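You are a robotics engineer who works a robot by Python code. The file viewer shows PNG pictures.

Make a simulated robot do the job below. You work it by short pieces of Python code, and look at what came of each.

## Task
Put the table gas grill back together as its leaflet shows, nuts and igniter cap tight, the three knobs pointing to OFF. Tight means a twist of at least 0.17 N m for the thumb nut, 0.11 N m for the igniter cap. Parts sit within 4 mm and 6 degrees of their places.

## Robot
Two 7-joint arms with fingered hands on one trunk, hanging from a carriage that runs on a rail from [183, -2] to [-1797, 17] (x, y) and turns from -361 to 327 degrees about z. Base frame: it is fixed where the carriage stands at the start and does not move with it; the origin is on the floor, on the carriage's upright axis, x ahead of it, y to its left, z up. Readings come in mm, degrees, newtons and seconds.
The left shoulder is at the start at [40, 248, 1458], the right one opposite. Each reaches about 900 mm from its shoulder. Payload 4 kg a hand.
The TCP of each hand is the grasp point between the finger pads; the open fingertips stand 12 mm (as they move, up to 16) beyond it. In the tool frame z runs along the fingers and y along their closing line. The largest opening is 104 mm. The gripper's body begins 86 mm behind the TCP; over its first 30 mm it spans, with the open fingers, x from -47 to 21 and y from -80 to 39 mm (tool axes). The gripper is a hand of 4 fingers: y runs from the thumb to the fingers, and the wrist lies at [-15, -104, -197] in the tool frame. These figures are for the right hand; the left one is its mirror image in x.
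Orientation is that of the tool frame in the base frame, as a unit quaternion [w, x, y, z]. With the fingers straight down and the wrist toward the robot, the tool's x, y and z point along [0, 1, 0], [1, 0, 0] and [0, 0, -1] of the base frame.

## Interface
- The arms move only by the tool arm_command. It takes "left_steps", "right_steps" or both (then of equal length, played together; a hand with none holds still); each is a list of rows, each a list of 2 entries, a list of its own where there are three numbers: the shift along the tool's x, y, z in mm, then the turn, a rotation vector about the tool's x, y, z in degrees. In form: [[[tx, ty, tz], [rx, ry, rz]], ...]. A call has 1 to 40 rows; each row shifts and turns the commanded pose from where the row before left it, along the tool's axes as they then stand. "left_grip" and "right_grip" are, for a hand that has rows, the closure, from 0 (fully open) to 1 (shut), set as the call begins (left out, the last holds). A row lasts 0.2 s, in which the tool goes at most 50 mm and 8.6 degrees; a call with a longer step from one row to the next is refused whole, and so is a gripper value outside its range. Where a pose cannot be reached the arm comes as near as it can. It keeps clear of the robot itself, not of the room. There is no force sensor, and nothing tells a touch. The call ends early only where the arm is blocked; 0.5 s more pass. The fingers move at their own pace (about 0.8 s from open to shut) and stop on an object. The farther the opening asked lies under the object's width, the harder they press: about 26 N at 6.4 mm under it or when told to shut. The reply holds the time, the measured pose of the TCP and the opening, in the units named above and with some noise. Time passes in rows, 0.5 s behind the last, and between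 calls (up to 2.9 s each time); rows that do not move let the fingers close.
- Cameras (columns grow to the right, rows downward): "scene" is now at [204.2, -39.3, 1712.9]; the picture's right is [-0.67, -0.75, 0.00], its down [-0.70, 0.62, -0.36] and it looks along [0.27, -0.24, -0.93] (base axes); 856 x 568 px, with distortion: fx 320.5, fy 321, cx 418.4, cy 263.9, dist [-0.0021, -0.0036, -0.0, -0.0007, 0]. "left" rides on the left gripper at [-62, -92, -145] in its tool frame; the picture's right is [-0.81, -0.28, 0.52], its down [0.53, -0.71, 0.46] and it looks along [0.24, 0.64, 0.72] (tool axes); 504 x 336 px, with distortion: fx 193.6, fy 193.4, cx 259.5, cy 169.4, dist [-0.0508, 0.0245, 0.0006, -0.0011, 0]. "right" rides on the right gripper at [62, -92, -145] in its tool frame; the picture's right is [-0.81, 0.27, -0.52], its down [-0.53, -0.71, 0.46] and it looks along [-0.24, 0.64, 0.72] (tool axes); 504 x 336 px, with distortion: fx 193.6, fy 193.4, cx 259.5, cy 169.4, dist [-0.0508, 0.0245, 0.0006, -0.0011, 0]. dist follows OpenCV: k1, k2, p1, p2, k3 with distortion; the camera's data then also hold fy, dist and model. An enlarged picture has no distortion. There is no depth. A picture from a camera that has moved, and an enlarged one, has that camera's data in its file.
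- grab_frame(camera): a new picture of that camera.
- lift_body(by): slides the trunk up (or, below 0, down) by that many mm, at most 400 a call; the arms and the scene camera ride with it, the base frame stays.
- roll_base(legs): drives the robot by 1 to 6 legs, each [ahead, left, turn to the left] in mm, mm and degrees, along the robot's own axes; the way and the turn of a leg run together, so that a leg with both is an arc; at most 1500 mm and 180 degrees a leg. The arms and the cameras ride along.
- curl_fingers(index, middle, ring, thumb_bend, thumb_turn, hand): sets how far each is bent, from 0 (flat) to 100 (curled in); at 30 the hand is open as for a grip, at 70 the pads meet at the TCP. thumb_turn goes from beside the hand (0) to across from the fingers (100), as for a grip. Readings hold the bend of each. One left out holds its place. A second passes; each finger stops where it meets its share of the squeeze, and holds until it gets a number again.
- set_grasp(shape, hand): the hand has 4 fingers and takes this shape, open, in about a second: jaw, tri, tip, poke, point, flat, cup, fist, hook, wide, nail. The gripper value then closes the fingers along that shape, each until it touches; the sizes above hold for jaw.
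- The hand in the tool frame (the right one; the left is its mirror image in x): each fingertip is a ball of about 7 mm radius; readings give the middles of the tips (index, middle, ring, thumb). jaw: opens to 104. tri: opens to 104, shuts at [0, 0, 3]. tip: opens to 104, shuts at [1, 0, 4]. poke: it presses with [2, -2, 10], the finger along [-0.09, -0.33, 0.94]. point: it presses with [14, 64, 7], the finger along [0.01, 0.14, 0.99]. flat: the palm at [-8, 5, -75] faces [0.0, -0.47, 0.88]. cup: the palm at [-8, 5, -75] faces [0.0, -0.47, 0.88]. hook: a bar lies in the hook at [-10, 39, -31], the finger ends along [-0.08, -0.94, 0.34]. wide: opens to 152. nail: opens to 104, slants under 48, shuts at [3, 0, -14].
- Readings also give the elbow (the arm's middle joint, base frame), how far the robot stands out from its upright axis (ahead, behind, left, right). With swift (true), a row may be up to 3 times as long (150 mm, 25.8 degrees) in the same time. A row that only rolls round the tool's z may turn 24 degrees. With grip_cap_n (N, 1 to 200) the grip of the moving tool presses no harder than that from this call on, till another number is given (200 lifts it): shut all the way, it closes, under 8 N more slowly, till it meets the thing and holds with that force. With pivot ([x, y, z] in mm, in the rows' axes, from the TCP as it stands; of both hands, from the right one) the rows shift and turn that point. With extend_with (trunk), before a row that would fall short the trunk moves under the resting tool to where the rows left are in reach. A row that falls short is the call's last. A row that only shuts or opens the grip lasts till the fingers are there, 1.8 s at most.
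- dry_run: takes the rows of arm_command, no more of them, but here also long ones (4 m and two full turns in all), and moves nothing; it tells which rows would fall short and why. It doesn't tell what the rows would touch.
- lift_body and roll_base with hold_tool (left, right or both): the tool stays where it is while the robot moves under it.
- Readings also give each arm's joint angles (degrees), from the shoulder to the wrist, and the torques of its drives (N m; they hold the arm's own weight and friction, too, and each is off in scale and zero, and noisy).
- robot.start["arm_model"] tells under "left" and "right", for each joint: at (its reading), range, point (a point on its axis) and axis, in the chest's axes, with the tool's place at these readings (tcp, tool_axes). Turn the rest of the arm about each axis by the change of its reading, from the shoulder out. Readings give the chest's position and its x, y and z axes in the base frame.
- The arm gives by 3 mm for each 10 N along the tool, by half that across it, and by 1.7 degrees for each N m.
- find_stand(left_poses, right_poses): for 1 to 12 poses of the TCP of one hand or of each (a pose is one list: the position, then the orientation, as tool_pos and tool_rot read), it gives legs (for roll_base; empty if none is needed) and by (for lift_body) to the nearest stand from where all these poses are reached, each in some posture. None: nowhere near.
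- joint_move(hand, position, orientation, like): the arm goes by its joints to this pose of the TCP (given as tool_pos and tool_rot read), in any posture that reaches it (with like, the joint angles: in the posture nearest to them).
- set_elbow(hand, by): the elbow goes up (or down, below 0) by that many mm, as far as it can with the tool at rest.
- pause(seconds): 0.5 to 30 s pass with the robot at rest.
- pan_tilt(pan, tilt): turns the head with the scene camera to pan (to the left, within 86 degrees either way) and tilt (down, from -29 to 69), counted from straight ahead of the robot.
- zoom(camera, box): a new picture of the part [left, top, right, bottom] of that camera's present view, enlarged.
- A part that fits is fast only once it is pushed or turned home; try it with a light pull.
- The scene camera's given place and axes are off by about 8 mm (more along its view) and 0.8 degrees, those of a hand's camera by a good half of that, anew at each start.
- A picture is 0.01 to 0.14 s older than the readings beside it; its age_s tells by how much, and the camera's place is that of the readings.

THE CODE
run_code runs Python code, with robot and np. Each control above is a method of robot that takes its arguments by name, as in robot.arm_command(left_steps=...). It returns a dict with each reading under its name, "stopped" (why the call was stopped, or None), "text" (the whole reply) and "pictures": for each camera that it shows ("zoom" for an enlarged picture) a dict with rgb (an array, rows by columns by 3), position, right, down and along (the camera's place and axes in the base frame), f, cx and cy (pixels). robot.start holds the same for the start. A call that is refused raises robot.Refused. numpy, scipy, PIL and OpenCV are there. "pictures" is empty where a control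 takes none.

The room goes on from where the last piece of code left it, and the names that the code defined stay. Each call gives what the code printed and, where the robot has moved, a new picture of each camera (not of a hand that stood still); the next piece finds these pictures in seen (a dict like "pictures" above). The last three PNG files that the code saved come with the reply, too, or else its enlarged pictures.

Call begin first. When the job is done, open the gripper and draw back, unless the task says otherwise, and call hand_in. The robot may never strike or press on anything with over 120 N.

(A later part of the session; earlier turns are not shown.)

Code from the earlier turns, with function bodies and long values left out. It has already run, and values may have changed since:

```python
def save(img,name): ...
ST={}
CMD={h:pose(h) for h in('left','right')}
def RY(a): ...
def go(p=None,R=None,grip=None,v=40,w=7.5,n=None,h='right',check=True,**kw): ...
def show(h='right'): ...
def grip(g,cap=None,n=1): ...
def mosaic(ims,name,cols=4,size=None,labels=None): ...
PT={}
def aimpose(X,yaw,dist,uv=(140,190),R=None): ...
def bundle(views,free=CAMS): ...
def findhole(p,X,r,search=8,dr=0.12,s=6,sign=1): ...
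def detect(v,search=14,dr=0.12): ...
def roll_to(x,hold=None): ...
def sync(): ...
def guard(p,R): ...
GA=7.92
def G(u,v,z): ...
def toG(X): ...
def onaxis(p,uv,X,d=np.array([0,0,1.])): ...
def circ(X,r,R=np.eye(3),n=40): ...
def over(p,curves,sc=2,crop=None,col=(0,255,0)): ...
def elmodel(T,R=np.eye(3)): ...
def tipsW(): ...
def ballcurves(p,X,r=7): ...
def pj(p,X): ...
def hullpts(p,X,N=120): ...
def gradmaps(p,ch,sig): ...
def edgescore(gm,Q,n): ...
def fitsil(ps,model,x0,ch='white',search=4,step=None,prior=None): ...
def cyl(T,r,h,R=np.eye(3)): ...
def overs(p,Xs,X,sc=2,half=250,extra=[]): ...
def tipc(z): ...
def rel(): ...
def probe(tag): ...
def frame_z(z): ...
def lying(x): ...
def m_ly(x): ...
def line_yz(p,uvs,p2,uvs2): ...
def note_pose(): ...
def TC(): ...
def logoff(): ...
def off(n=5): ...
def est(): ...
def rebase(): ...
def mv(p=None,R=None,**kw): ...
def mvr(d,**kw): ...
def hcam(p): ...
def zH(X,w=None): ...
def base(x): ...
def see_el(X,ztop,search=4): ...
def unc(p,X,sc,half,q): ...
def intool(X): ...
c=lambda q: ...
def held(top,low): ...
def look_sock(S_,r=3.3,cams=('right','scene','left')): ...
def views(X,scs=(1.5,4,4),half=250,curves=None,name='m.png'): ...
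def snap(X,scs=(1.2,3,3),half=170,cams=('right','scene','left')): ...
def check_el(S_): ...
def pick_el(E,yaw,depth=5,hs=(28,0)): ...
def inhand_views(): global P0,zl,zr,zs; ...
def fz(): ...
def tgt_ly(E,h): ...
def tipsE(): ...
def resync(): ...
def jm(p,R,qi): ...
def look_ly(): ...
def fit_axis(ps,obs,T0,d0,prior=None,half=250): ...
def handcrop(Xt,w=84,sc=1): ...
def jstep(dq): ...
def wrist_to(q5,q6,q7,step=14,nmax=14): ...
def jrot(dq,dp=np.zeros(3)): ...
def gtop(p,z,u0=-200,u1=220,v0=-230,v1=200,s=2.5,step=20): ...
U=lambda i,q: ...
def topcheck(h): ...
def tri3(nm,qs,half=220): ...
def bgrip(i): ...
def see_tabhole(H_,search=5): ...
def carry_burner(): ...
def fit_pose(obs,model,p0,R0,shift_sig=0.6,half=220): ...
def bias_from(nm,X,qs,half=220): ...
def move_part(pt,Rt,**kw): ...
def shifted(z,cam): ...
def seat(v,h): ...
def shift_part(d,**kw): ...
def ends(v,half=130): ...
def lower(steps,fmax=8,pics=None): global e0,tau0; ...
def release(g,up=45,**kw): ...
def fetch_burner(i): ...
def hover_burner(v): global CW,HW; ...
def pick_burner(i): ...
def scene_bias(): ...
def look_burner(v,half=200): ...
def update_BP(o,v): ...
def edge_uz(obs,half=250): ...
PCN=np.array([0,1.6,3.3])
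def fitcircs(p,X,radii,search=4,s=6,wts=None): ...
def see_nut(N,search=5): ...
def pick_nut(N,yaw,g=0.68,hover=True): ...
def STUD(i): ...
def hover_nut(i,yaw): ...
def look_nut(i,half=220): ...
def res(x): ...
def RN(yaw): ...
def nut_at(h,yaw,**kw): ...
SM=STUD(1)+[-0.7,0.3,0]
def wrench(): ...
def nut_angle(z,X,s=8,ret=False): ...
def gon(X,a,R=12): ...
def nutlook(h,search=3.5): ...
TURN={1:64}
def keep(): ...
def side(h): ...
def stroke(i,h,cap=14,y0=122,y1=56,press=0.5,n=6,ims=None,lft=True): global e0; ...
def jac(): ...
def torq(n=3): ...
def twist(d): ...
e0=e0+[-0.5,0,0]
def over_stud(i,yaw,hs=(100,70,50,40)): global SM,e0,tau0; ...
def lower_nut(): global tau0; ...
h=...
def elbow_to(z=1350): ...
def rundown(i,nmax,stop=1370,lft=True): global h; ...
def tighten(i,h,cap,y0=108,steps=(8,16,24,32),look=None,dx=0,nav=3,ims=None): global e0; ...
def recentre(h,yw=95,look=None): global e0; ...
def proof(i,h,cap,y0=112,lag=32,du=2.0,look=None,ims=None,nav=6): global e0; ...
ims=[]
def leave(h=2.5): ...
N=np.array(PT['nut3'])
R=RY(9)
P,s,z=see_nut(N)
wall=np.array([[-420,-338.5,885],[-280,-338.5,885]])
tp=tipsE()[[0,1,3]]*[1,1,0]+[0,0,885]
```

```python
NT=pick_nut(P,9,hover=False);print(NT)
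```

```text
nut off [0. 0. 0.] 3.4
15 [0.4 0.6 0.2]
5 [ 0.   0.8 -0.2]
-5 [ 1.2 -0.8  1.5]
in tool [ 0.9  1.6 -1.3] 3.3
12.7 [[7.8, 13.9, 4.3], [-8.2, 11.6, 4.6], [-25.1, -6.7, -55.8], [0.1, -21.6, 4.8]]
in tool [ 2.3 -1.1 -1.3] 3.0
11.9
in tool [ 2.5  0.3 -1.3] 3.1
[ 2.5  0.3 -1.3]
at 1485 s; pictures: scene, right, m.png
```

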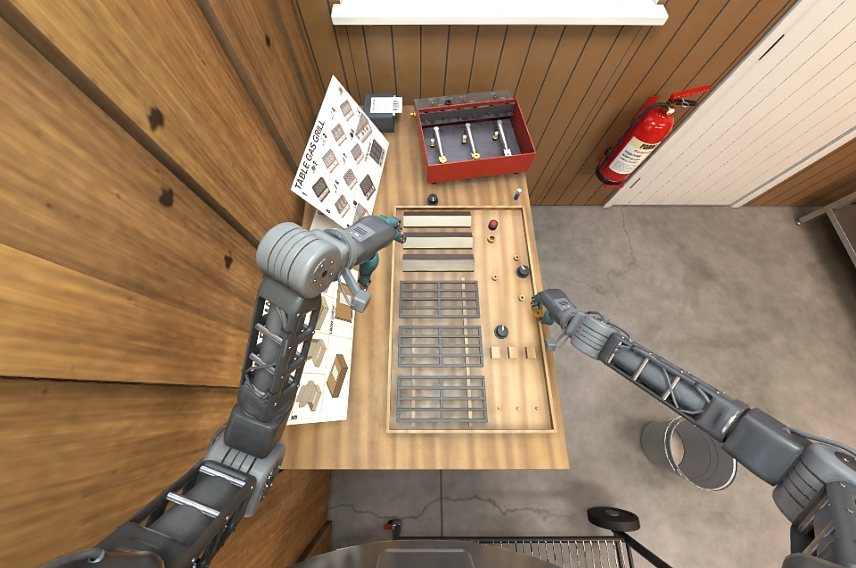

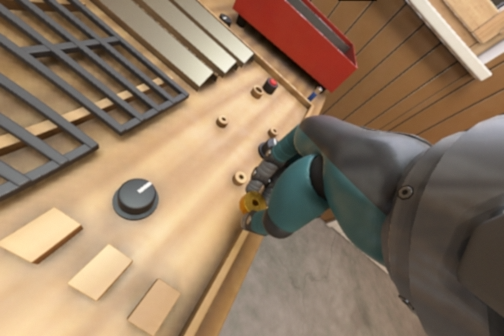

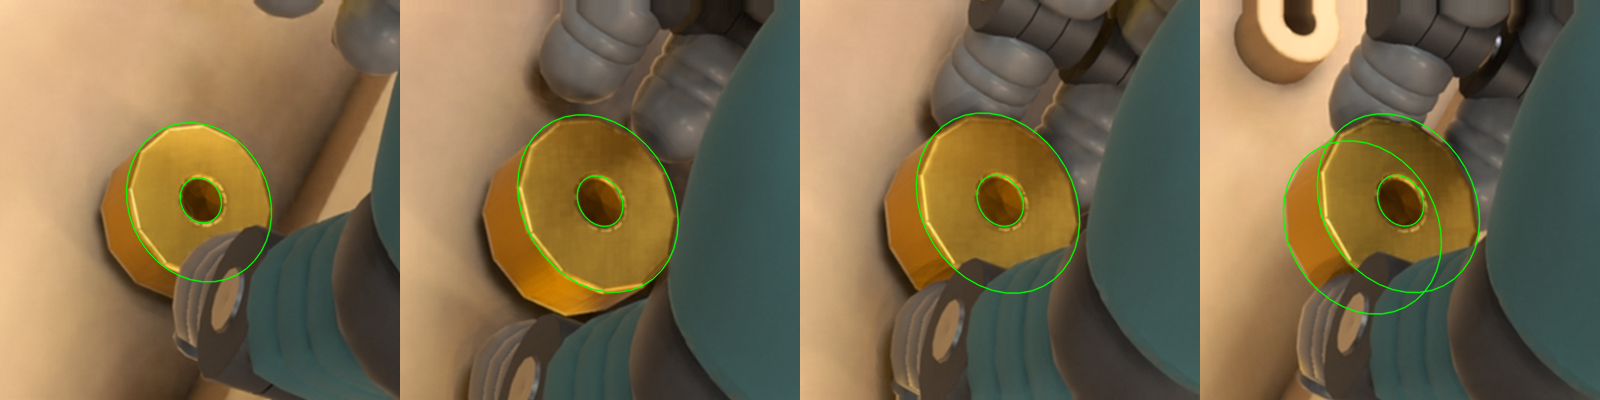

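```python
mv([-346,-300,1060],RY(9));mv([-346,-300,1060],RY(60))
base(-215)
S_=STUD(2);YW=GA+120;R=RN(YW)
mv(S_+[10,0,130]-R@NT,R);show()
print([ (j['range']) for j in robot.start['arm_model']['right']['joints']] if 'joints' in robot.start['arm_model']['right'] else robot.start['arm_model']['right'])
over_stud(2,YW);show()
```

```text
base [-208.     0.4 1558.3] hd -0.38 [526.0, 94.0, 337.0, 612.0]
t 1495.1 pos [ 225.8 -306.  1060. ] yaw 127.8 err [-0.9  0.9  0.9] [0.14, 0.29, -0.11] open 11.8 q [48.5, 51.2, -75.9, 74.4, 106.5, -78.5, -115.6] elb [6.5, -482.8, 1412.8]
{'at': [-8.58, 144.5, -31.1, 124.11, 62.62, 1.33, 71.62], 'range': [[-66.0, 170.0], [-23.0, 147.0], [-147.0, 147.0], [2.0, 144.0], [-164.0, 164.0], [-115.0, 115.0], [-172.0, 172.0]], 'point': [[40.0, -176.5, 0.0], [40.0, -248.3, 0.0], [51.8, -304.8, 78.4], [104.1, -449.6, 248.2], [188.0, -474.2, 171.1], [330.5, -479.6, -20.8], [363.6, -479.7, -64.8]], 'axis': [[0.0, -1.0, 0.0], [-0.9888, 0.0, 0.1492], [0.1215, -0.5807, 0.805], [0.585, 0.6971, 0.4145], [0.5958, -0.0226, -0.8028], [0.7576, -0.3157, 0.5712], [0.6018, -0.0006, -0.7986]], 'slides': [False, False, False, False, False, False, False], 'tcp': [434.9, -464.7, -218.1], 'tool_axes': [[0.0007, 1.0, -0.0002], [1.0, -0.0007, 0.0], [0.0, -0.0002, -1.0]]}
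stud off [-0.6 -0.2  0. ] 2.5 tab hole [ -1.    1.1 -11.8] 3.8
nut [ 2.4  0.2 -1.3]
t 1498.2 pos [ 217.2 -307.7  970.5] yaw 127.8 err [ 0.5 -0.8  1.4] [-0.07, -0.15, -0.11] open 11.8 q [43.2, 42.2, -77.5, 58.8, 105.8, -73.3, -125.4] elb [15.6, -444.2, 1373.6]
at 1498 s; pictures: scene, right, left, m.png
```

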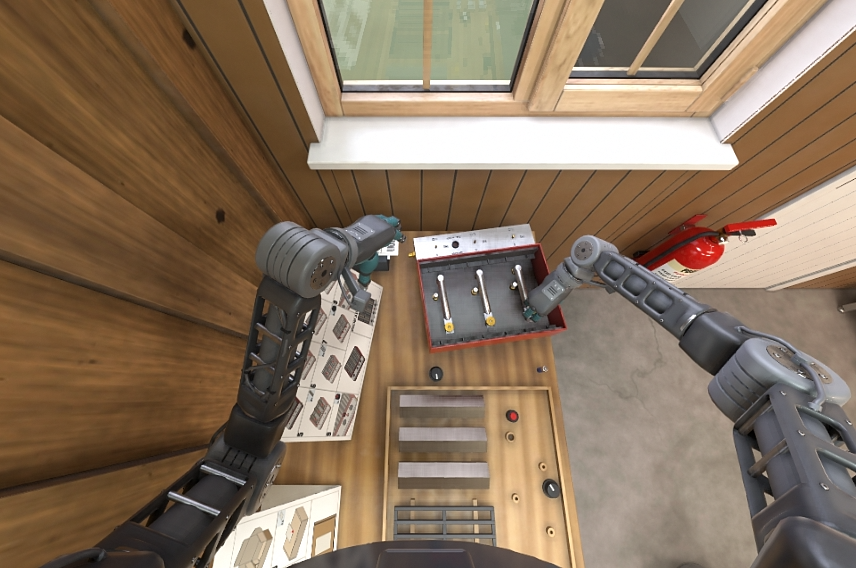

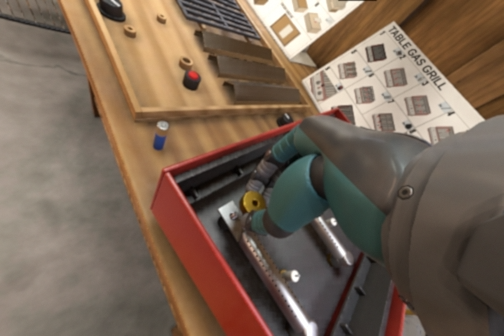

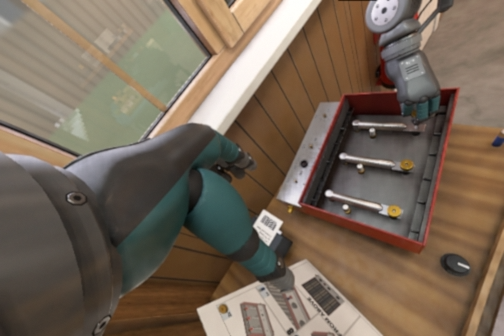

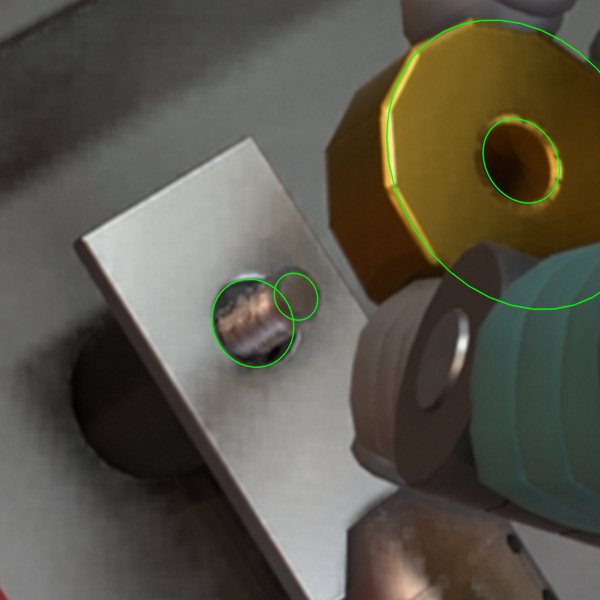

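```python
NT=np.array([2.6,0.2,-1.3]);h=lower_nut()
```

```text
30 [-0.1  0.2  0.7]
22 [-0.4 -0.1  1.6]
17 [-0.1  0.6 -0.3]
14 [-0.3  0.3  0.8] [-0.3  0.3  0.5]
12 [ 0.3  0.7 -0.1] [-0.3  0.7  1.3]
10 [-1.6  1.3 -0.5] [0.1 0.3 0.2]
8 [-1.   0.1  0.8] [0.1 0.5 0.4]
6.5 [-0.7  1.1 -0.5] [0.6 1.  0.1]
5 [-0.5  0.5  1.4] [-0.8  2.8  3.8]
at 1505 s; pictures: scene, right, m.png
```

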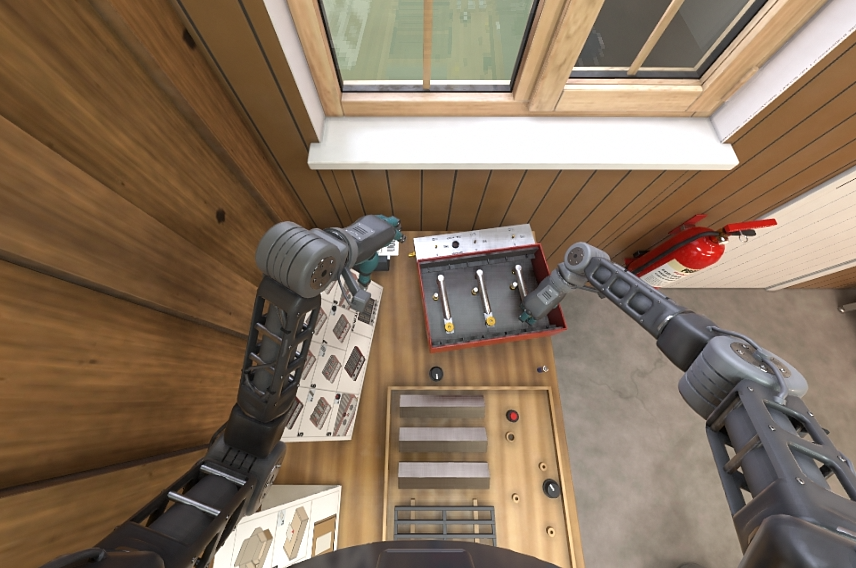

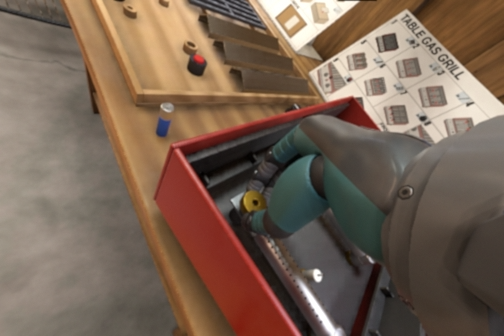

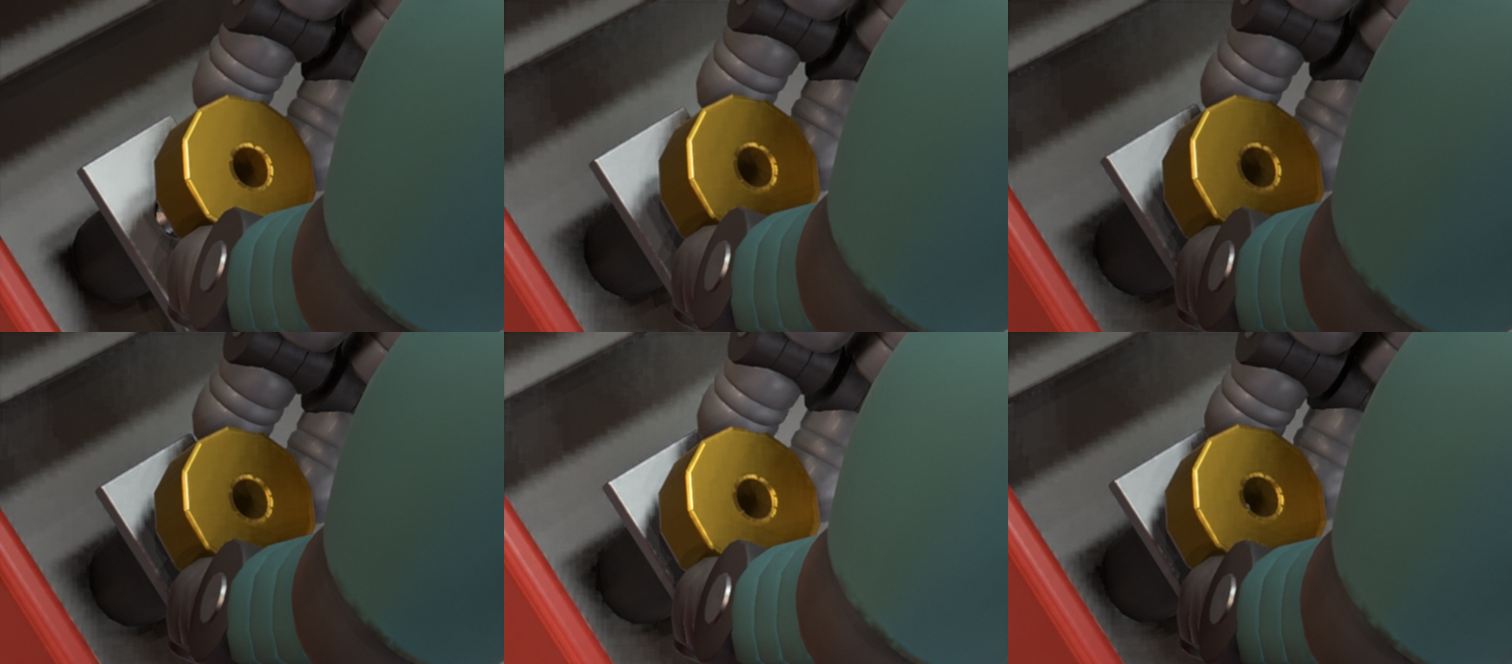

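```python
ims=[handcrop(NT)]
for k,yw in enumerate((110,100,90,74,58)):
    e=nut_at(4.4,GA+yw,w=5);print(yw,e,ST['right_opening']);ims.append(handcrop(NT))
    if np.linalg.norm(e)>4: raise RuntimeError('contact')
grip(0.68,n=3);NT=np.array([0,-0.4,-2.5]);print(nut_at(6.3,GA+58));keep()
P,a,q,im=nutlook(6.3);print(P-SM,a);d,im2=side(6);print(d)
TURN[2]=60
for yw in (74,90): print(yw,nut_at(6.3,GA+yw))
ims=ims[-2:]+snap(G(-95.8,-185,975),scs=(1.2,2,1.6),half=165)
mosaic(ims+[np.hstack([im[:,50:250],im2])],'m.png',3)
```

```text
110 [-0.6  1.2  1.4] 13.0
100 [-0.2  1.5  0.8] 13.0
90 [-0.4  0.4  1.8] 12.9
74 [ 0.2 -1.   1.1] 12.9
58 [1.  0.6 1.6] 13.0
[ 0.5 -0.1  0. ]
[0.  1.  6.3] 3.8131178835123527
[2.  0.9 0. ]
74 [-0.  -0.3 -0.3]
90 [ 0.2 -0.4  1. ]
at 1514 s; pictures: scene, right, m.png
```

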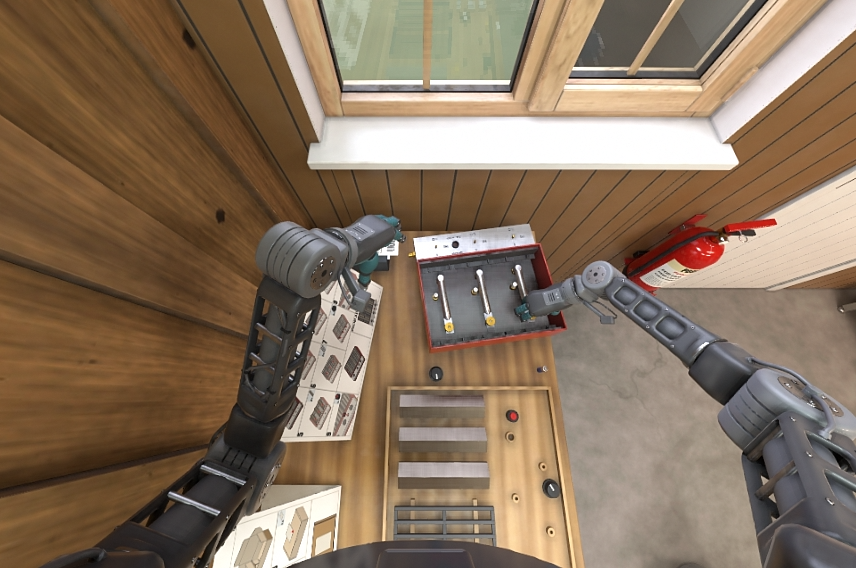

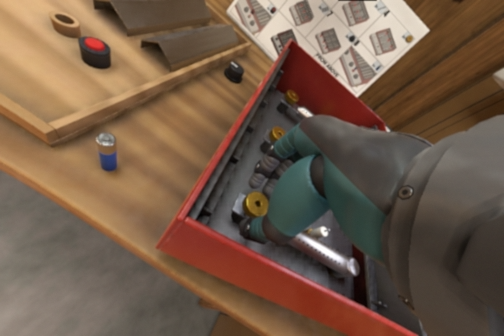

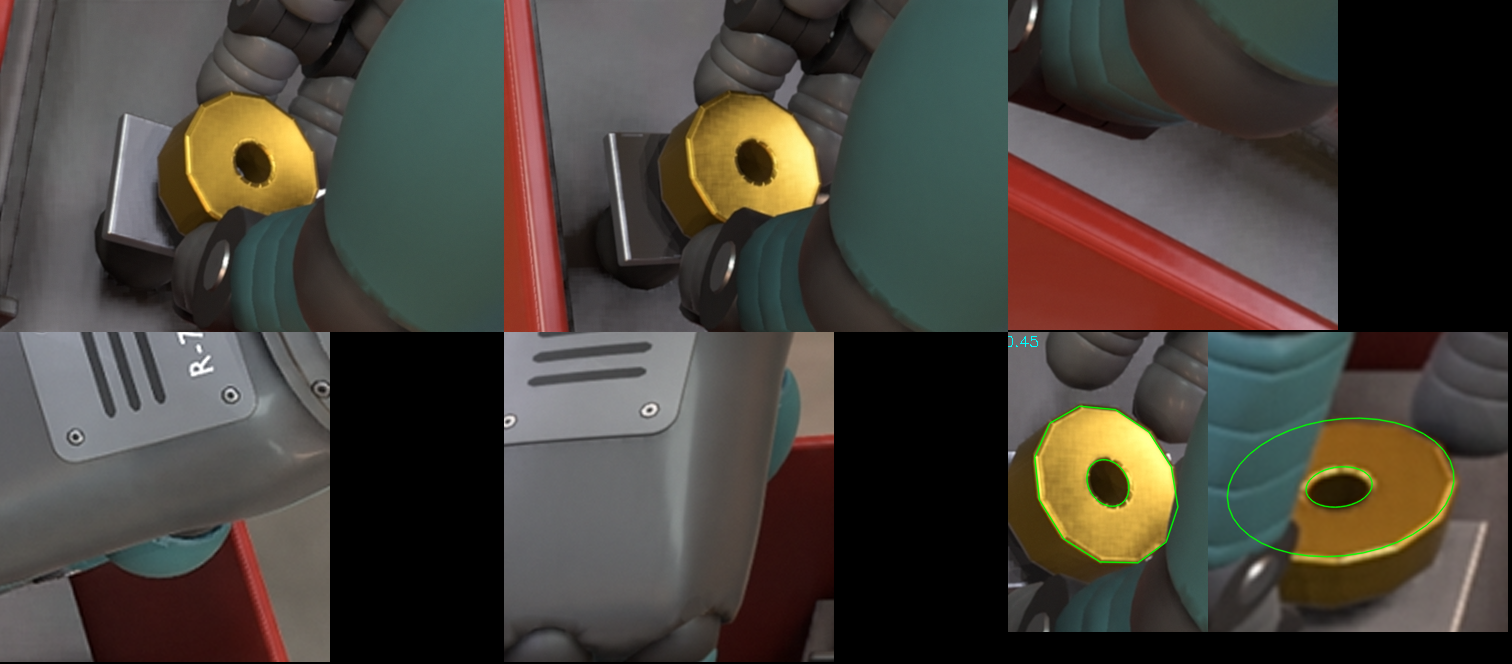

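```python
h=6.3;rundown(2,11)
```

```text
h 6.1 off [-1.   1.6] [ 0.7 -0.1] rd [0.  0.1 0.7] turn [0, 10, 11, 11, 13, 11, 8, 0] sum 64 total 124 ez 0.6 op 15.8 left [1.85, 1.0]
h 5.9 off [0.  0.5] [0.7 1.1] rd [-0.5  0.1  0.6] turn [0, 7, 12, 9, 12, 9, 10, 0] sum 60 total 184 ez 0.9 op 15.5 left [1.85, 1.0]
h 5.8 off [-0.4 -0.2] [ 0.2 -0.2] rd [-0.8  0.5  1.3] turn [0, 7, 14, 9, 11, 10, 14, 0] sum 64 total 248 ez 1.0 op 14.6 left [1.7, 1.25]
h 5.6 off [-1.6  0.9] [0.6 0.9] rd [ 0.1 -0.6  0.7] turn [0, 5, 12, 9, 12, 14, 9, -1] sum 60 total 308 ez 1.2 op 14.7 left [1.8, 1.3]
h 5.4 off [-0.2 -0.1] [0.9 0.1] rd [-0.9  0.8  1. ] turn [0, 11, 10, 11, 10, 10, 11, 0] sum 64 total 372 ez 1.5 op 13.8 left [1.75, 1.55]
h 5.2 off [ 0.4 -0.6] [ 1.2 -0.5] rd [-2.1  1.1  0.1] turn [0, 9, 11, 8, 11, 12, 13, 0] sum 64 total 436 ez 0.8 op 14.3 left [1.7, 1.65]
h 5.0 off [-0.5  0.4] [0.4 0.7] rd [-0.8 -0.1  1.2] turn [-1, 5, 12, 11, 11, 11, 11, 0] sum 61 total 497 ez 1.8 op 11.6 left [1.65, 1.7]
h 4.9 off [-0.2  0.9] [0.9 0.7] rd [-0.9 -0.1  0.8] turn [0, 9, 11, 12, 12, 13, 9, 0] sum 65 total 563 ez 1.7 op 14.0 left [1.7, 1.85]
h 4.7 off [-1.1  0.4] [0.2 1. ] rd [-0.2  0.5  0.5] turn [0, 2, 12, 14, 13, 9, 12, 0] sum 62 total 625 ez 1.1 op 15.0 left [1.6, 2.15]
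h 4.5 off [-0.7  1.1] [1.1 0.1] rd [-1.2 -0.9  2. ] turn [0, 7, 13, 9, 10, 8, 10, 0] sum 56 total 681 ez 1.1 op 14.5 left [1.6, 2.1]
h 4.3 off [-0.2  1.2] [0.7 0. ] rd [-0.3  0.2  0.6] turn [1, 10, 11, 11, 11, 9, 12, 0] sum 65 total 746 ez 0.6 op 17.0 left [1.45, 2.4]
at 1631 s; pictures: scene, right, m.png
```

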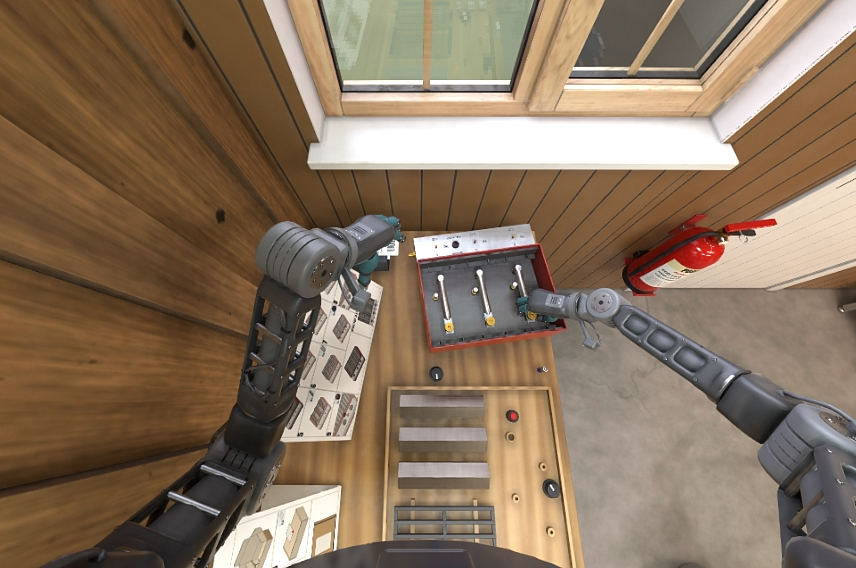

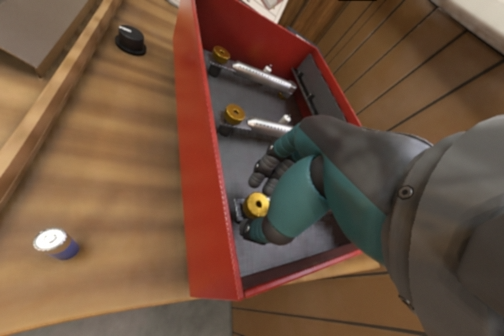

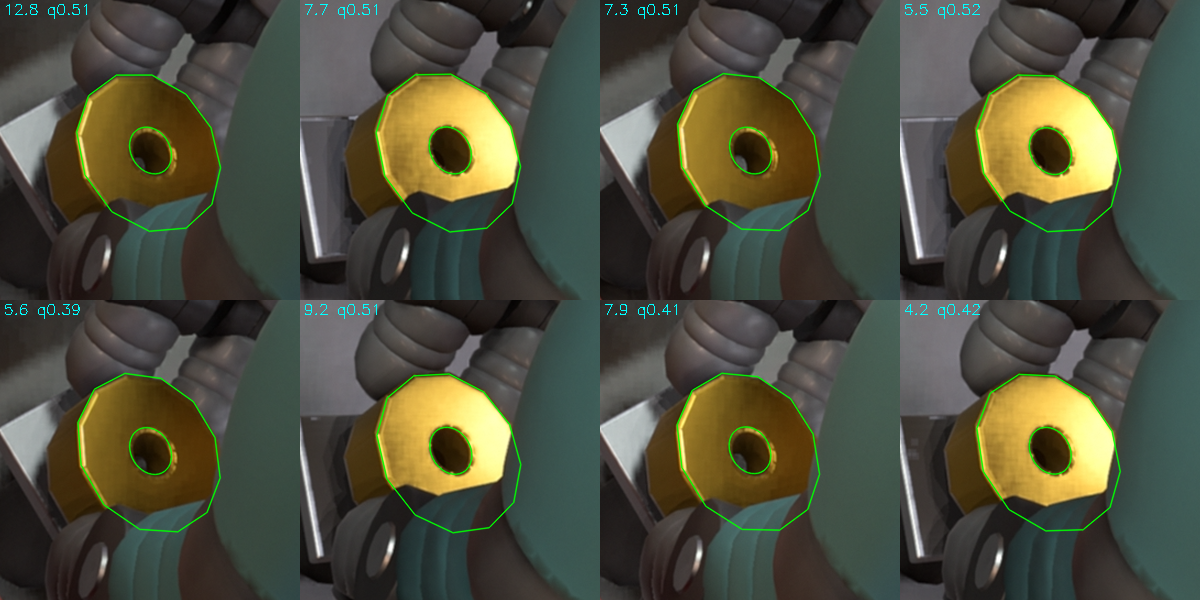

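```python
print(recentre(h,80))
for ax,dd in ((0,-3),(0,3),(0,-4),(1,3),(1,-3)):
    nut_at(h,GA+84);nut_at(h,GA+80);es=e0.copy();grip(1.0,cap=18,n=4)
    e0=es-RY(GA+80)[:,ax]*dd;nut_at(h,GA+80,n=3);T1=torq(6);op=ST['right_opening'];grip(0.68,n=3);T0=torq(6);W=twist(T1-T0);e0=es;nut_at(h,GA+80);keep()
    print(ax,dd,'op',op,'dT',np.round(T1-T0,2).tolist(),'F',W[:3],'M',np.round(W[3:],3).tolist())
print(np.round(jac()[4:],3).tolist())
```

```text
[ 1.3 -0.3  0. ]
0 -3 op 16.8 dT [2.44, -0.02, 2.45, -0.44, -0.07, 1.3, -0.14] F [ 5.5 -0.5 -1.6] M [-0.007, 0.003, -0.081]
0 3 op 15.6 dT [-1.07, 0.42, -1.08, 0.08, -0.07, -0.78, 0.04] F [-3.1 -0.5  1.7] M [-0.005, 0.007, 0.116]
0 -4 op 16.1 dT [2.68, 0.54, 2.62, -0.89, -0.36, 2.08, -0.24] F [ 8.2 -1.  -5.1] M [-0.01, -0.014, -0.137]
1 3 op 12.9 dT [0.48, -2.81, -0.07, 1.92, 0.69, -0.01, 0.01] F [0.6 4.2 0.1] M [0.014, -0.013, -0.001]
1 -3 op 16.9 dT [0.13, 3.11, 0.19, -2.19, -0.87, 0.36, -0.05] F [ 0.6 -4.7 -1.1] M [-0.028, 0.02, 0.005]
[[0.019, 0.156, 0.082, 0.757, 0.232, -0.611], [0.214, -0.04, -0.034, -0.238, -0.772, -0.589], [-0.035, 0.013, 0.009, 0.019, 0.603, -0.798]]
at 1688 s; pictures: scene, right, 5283_zoom.png
```

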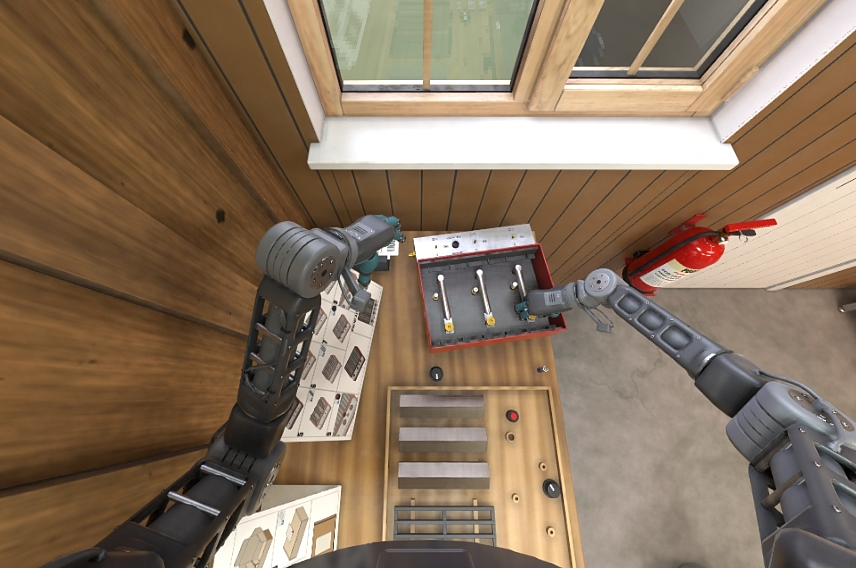

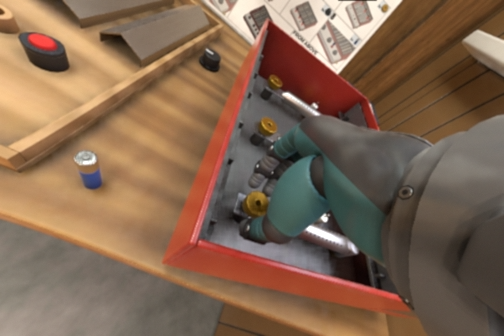

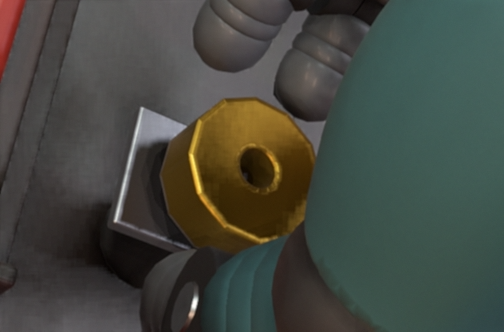

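```python
rundown(2,13,stop=1480)
```

```text
h 4.1 off [-2.   0.8] [-0.1  0.1] rd [ 0.8 -0.   0.2] turn [-1, 3, 13, 13, 11, 9, 12, 1] sum 61 total 807 ez 0.9 op 13.5 left [1.45, 2.4]
h 4.0 off [-0.4  1.5] [1.2 0.8] rd [-0.5 -0.6  0.2] turn [0, 10, 7, 13, 12, 10, 10, 0] sum 62 total 868 ez 0.4 op 16.4 left [1.55, 2.65]
h 3.8 off [-0.2 -0.5] [ 1.6 -0.5] rd [-1.3  0.8  0.2] turn [1, 10, 10, 11, 11, 9, 12, 1] sum 65 total 933 ez 0.7 op 13.7 left [1.5, 2.8]
h 3.6 off [-0.4  0.3] [0.2 0.3] rd [-0.2 -0.2  0.1] turn [-1, 6, 10, 14, 11, 9, 11, 0] sum 61 total 995 ez 1.1 op 14.9 left [0.65, 3.7]
h 3.4 off [-0.2 -0.7] [0.6 0.6] rd [-0.2  0.6  0.6] turn [0, 11, 11, 10, 11, 12, 14, -1] sum 67 total 1062 ez 1.1 op 14.6 left [0.7, 4.15]
h 3.2 off [-0.6 -0.4] [ 0.7 -0.1] rd [-0.8 -0.2  1.6] turn [0, 7, 12, 11, 13, 10, 9, 1] sum 62 total 1123 ez 1.8 op 15.5 left [1.4, 3.15]
h 3.1 off [-0.3  0.9] [1.3 0.6] rd [-0.9 -0.9  1. ] turn [0, 13, 11, 11, 3, 14, 11, 1] sum 62 total 1186 ez 1.1 op 16.6 left [1.4, 3.3]
h 2.9 off [-0.3 -1.2] [ 1.3 -0.2] rd [-0.9  0.6  1.7] turn [0, 9, 11, 12, 10, 10, 11, 0] sum 62 total 1248 ez 2.1 op 16.6 left [1.35, 3.5]
h 2.8 off [-1.2 -0.4] [0.9 0.1] rd [-0.9  0.4  1.2] turn [-1, 7, 11, 11, 11, 11, 10, 1] sum 61 total 1309 ez 1.5 op 15.1 left [1.2, 3.55]
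h 2.8 off [-0.6  0.4] [ 0.2 -0.6] rd [-0.5  0.2  1.2] turn [0, 12, 12, 11, 9, 10, 12, 1] sum 67 total 1376 ez 1.0 op 16.2 left [1.3, 3.6]
h 2.8 off [-0.9 -0.2] [-0.2  0.3] rd [0.6 0.2 0.8] turn [0, 5, 13, 11, 9, 9, 10, 1] sum 59 total 1435 ez 1.0 op 16.2 left [0.55, 4.95]
at 1804 s; pictures: scene, right, m.png
```

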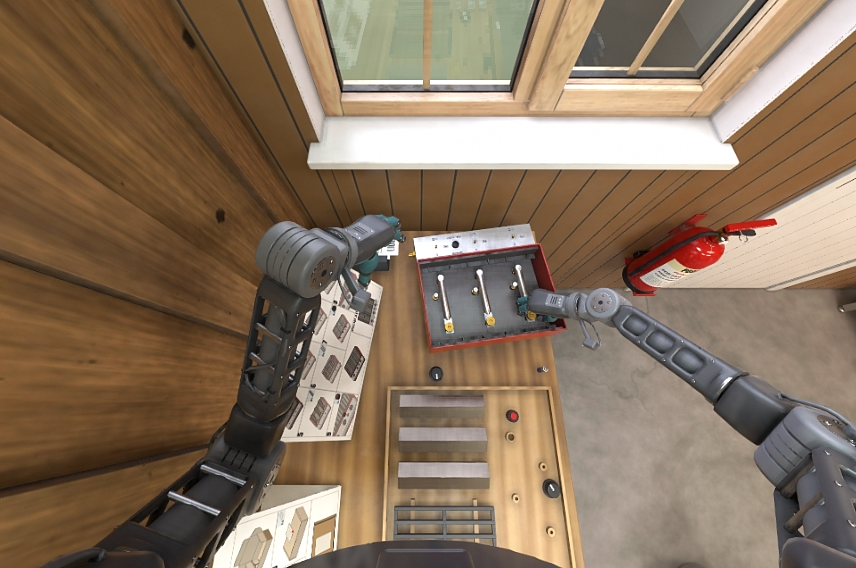

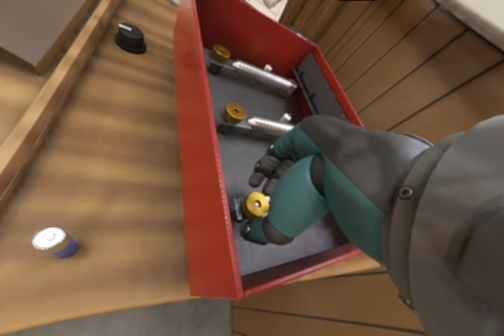

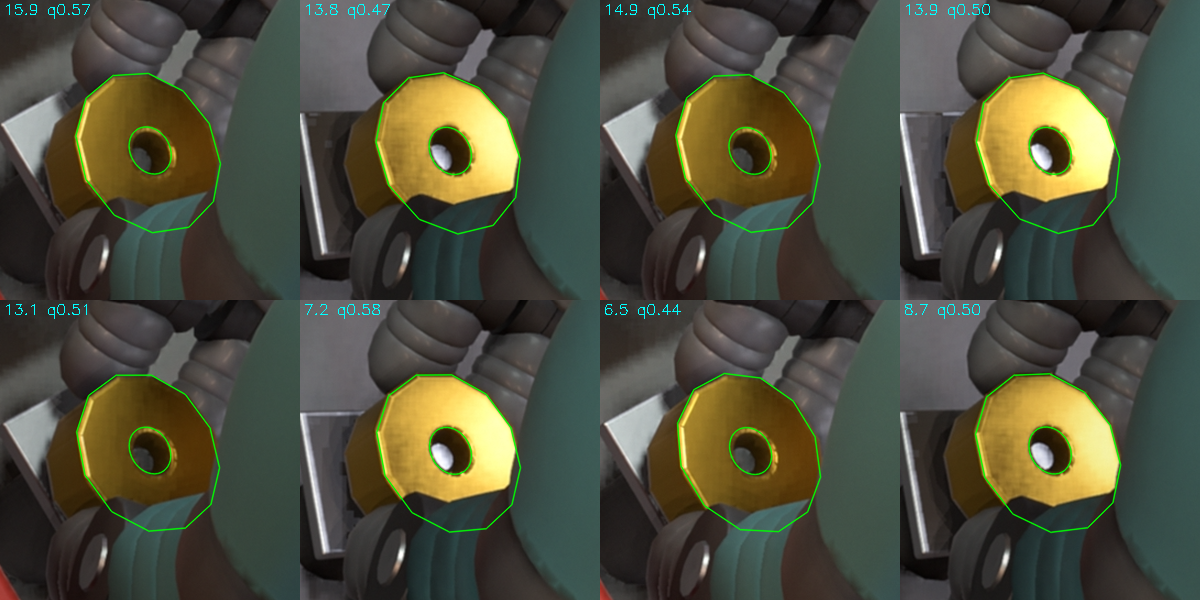

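```python
GO=0.68
def proof(i,h,cap,y0=112,lag=32,du=0.0,dz=0,look=None,ims=None,nav=6,g=1.0,lo=3):
    global e0
    look=look or nutlook
    nut_at(h,GA+y0+4,w=6);ea=nut_at(h,GA+y0);keep();P,a0,q,im=look(h)
    d=P-SM-[0,0,h]-[-0.2,0.5,0];e0=e0-0.5*d+0.2*ea*[1,1,2];nut_at(h,GA+y0)
    grip(g,cap=cap,n=4);op0=ST['right_opening'];es=e0.copy()
    for s in np.linspace(0,lag,4)[1:]:
        e0=es+RY(GA+y0-s)[:,0]*du*s/lag;nut_at(h-dz,GA+y0-s,w=4)
    T1=torq(nav);op=ST['right_opening'];ft=np.array(ST['right_fingertips'])[[0,1,3]];keep()
    if ims is not None: ims.append(handcrop(NT,70,0.75))
    grip(GO,n=3);T0=torq(nav);W=twist(T1-T0);keep();e0=es;nut_at(h,GA+y0-lag);keep();_,a,q,im=look(h)
    t=(a0-a+lo)%30-lo;TURN[i]=TURN.get(i,0)+t;Fx=-W[:3]@CMD['right'][1][:,0]
    print('off',d[:2],'op',op0,op,'dT567',np.round(T1-T0,2)[4:].tolist(),'F',W[:3],'Mraw %.2f Mcorr %.2f'%(-W[5],-W[5]-0.017*Fx),'turned %.1f total %.0f'%(t,TURN[i]),ft.round().astype(int).tolist())
    return t
ims=[]
for k in range(6): proof(2,2.3,14,lag=24,ims=ims)
mosaic(ims,'m.png',3)
```

```text
off [0.2 0.8] op 16.9 15.8 dT567 [-0.45, 0.21, -0.01] F [ 0.4 -2.3 -1. ] Mraw 0.03 Mcorr 0.03 turned 19.9 total 1455 [[8, 10, 4], [-9, 14, 4], [0, -19, 2]]
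off [0.6 0.1] op 17.8 15.5 dT567 [-0.45, -0.11, 0.09] F [-1.1 -2.6  0. ] Mraw 0.07 Mcorr 0.09 turned 9.8 total 1464 [[9, 12, 3], [-8, 13, 4], [4, -16, 3]]
off [ 0.5 -0.1] op 19.2 17.3 dT567 [0.31, -0.76, 0.18] F [-3.2  1.2  1.6] Mraw 0.06 Mcorr 0.11 turned 4.7 total 1469 [[9, 14, 3], [-9, 14, 4], [-1, -16, 2]]
off [0.  1.3] op 15.2 15.8 dT567 [0.54, -0.27, 0.15] F [-1.   1.8  1.9] Mraw 0.13 Mcorr 0.14 turned 11.8 total 1481 [[8, 13, 4], [-9, 13, 3], [1, -18, 3]]
off [-0.4  0.3] op 14.8 14.6 dT567 [-0.03, 0.0, 0.08] F [-0.3 -0.7  0. ] Mraw 0.11 Mcorr 0.12 turned 4.4 total 1485 [[9, 12, 4], [-8, 13, 4], [0, -18, 2]]
off [0.  0.9] op 15.7 13.5 dT567 [0.22, -0.04, 0.09] F [-0.4  0.6  0.2] Mraw 0.12 Mcorr 0.13 turned 1.1 total 1486 [[10, 11, 3], [-8, 12, 5], [-1, -19, 3]]
at 1889 s; pictures: scene, right, m.png
```

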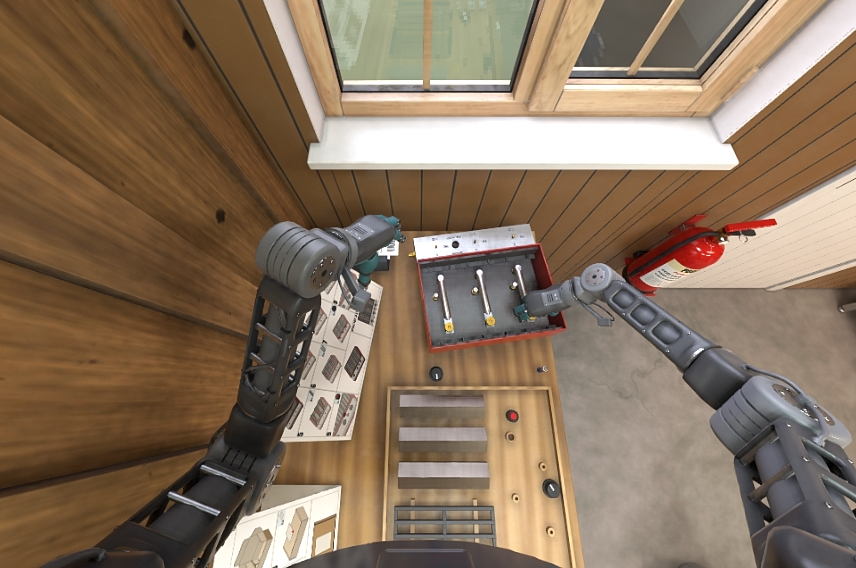

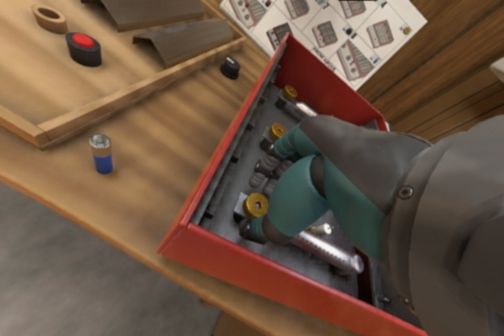

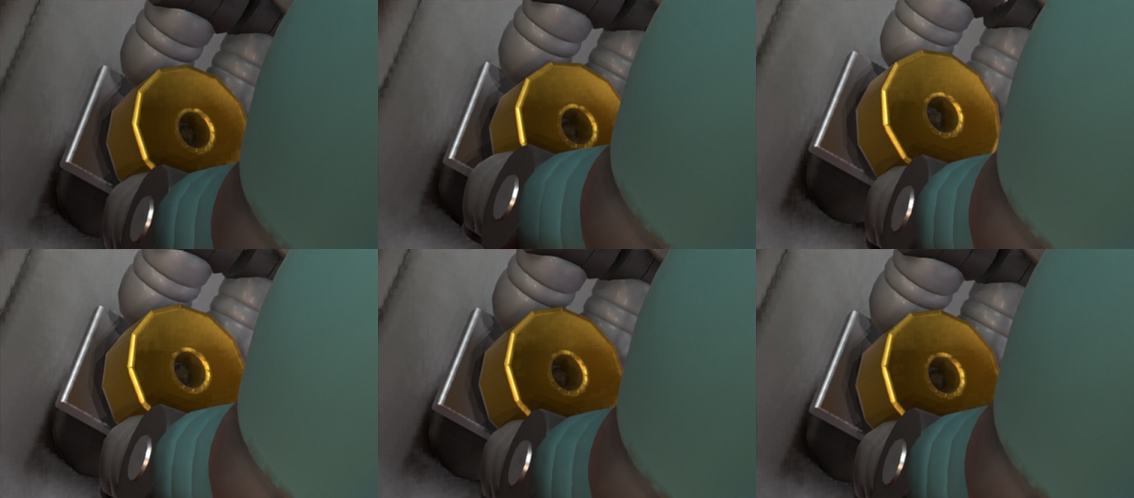

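```python
ims=[]
for kw in (dict(cap=20,lag=28),dict(cap=20,lag=36,y0=116),dict(cap=20,lag=36,y0=116,du=1.5),dict(cap=24,lag=36,y0=116,du=1.5),dict(cap=20,lag=36,y0=116,dz=2),dict(cap=20,lag=44,y0=120,du=1.5)):
    print(kw);proof(2,2.3,ims=ims,**kw)
mosaic(ims,'m.png',3)
```

```text
{'cap': 20, 'lag': 28}
off [-0.7  0.1] op 15.7 12.8 dT567 [-0.06, -0.27, 0.16] F [-1.5 -2.   2.3] Mraw 0.15 Mcorr 0.17 turned 5.6 total 1492 [[10, 12, 4], [-9, 9, 3], [2, -18, 3]]
{'cap': 20, 'lag': 36, 'y0': 116}
off [ 0.  -0.1] op 12.0 0.6 dT567 [-1.83, 2.21, -0.16] F [ 6.9 -9.7 -5.9] Mraw 0.26 Mcorr 0.14 turned 10.8 total 1503 [[8, 3, 4], [-12, 6, 4], [11, 0, -2]]
{'cap': 20, 'lag': 36, 'y0': 116, 'du': 1.5}
off [-0.4  0.4] op 16.0 15.0 dT567 [-0.22, 0.83, 0.09] F [ 2.6 -2.2 -1.4] Mraw 0.28 Mcorr 0.24 turned 11.9 total 1515 [[9, 13, 3], [-9, 14, 4], [0, -18, 3]]
{'cap': 24, 'lag': 36, 'y0': 116, 'du': 1.5}
off [-0.4  1.1] op 15.2 13.0 dT567 [0.38, -1.66, 0.3] F [-7.   0.2  4.9] Mraw 0.03 Mcorr 0.15 turned 26.4 total 1541 [[7, 14, 4], [-8, 8, 3], [0, -17, 3]]
{'cap': 20, 'lag': 36, 'y0': 116, 'dz': 2}
off [ 0.5 -1.4] op 14.0 12.6 dT567 [-0.05, -0.13, 0.29] F [-1.8  0.3 -3.1] Mraw 0.31 Mcorr 0.34 turned -0.3 total 1541 [[9, 12, 4], [-9, 15, 4], [-5, -17, 2]]
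{'cap': 20, 'lag': 44, 'y0': 120, 'du': 1.5}
off [-1.1 -0.1] op 15.6 13.7 dT567 [0.7, -1.76, 0.33] F [-7.2  2.   5.5] Mraw 0.04 Mcorr 0.17 turned 8.2 total 1549 [[9, 14, 3], [-9, 10, 2], [0, -16, 2]]
at 1981 s; pictures: scene, right, m.png
```

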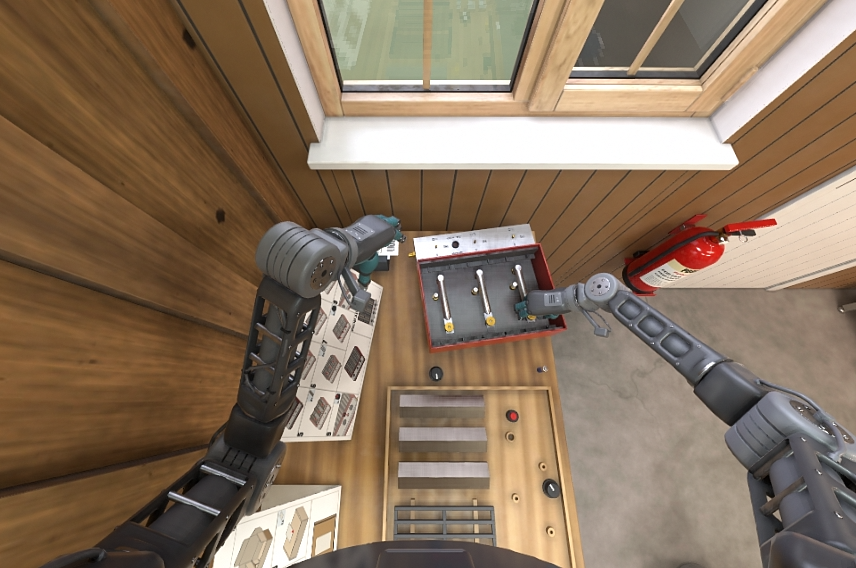

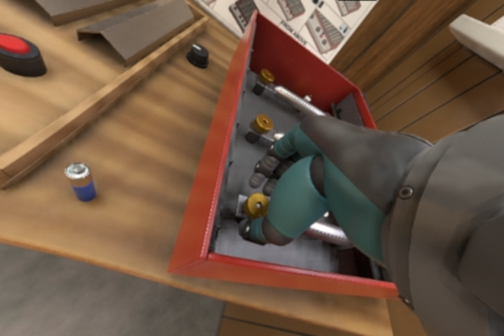

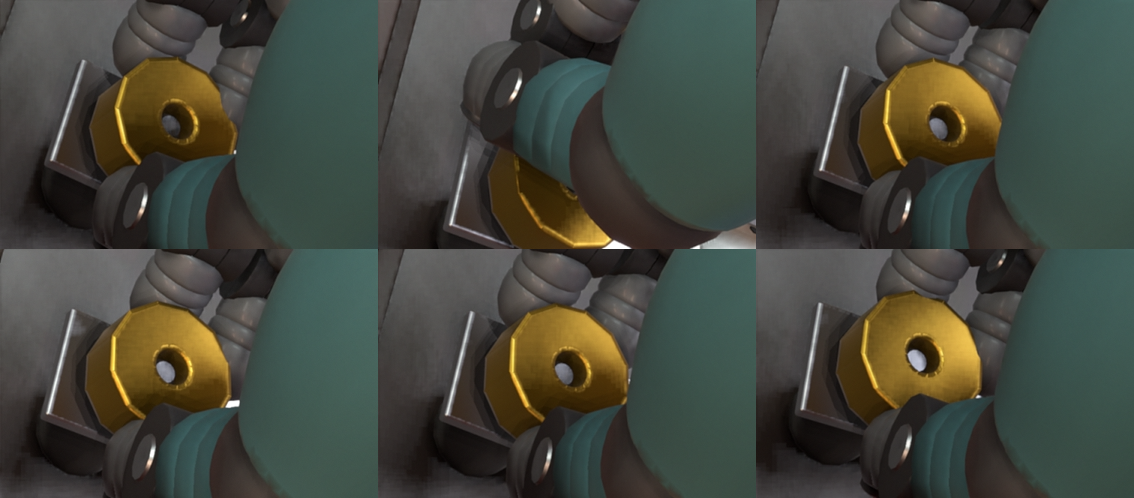

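```python
SM2=SM.copy()
def revisit(S):
    global SM,e0
    SM=np.array(S,float);R=RN(GA+95)
    mv(SM+[0,0,110]-R@NT,R);elbow_to(1385);resync()
    for hh in(90,60,40,28): mv(SM+[0,0,hh]-R@NT,R,v=20)
    e0=off()[0];P,s=fitcircs(zH(SM+[0,0,2.3]),SM+[0,0,2.3],[3.75,11.6],4);print('nut',P-SM,s);assert s>2
    SM=P-[0,0,2.3]
    for hh in(18,10,2.3): e=nut_at(hh,GA+95,v=5);print(hh,e)
    keep();print(recentre(2.3))
leave()
revisit(STUD(1)+[-0.7,0.3,0]);ims=[]
for kw in (dict(cap=20,lag=36,y0=116,dz=2,du=0.7),dict(cap=20,lag=36,y0=116,dz=2,du=1.2)):
    proof(1,2.3,ims=ims,**kw)
mosaic(ims,'m.png',3)
```

```text
elbow [22.9, -442.5, 1382.2] None
  ! tracking error [ 0.9  2.2 -2.8] at [-92.2 -32.2 956.6]
nut [ 2.  -4.2  2.3] 0.9450312206950293
Traceback (most recent call last):
  File "code148", line 12, in <module>
    revisit(STUD(1)+[-0.7,0.3,0]);ims=[]
    ~~~~~~~^^^^^^^^^^^^^^^^^^^^^^
  File "code148", line 7, in revisit
    e0=off()[0];P,s=fitcircs(zH(SM+[0,0,2.3]),SM+[0,0,2.3],[3.75,11.6],4);print('nut',P-SM,s);assert s>2
                                                                                                     ^^^
AssertionError
at 1992 s; pictures: scene, right, 6234_zoom.png
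```

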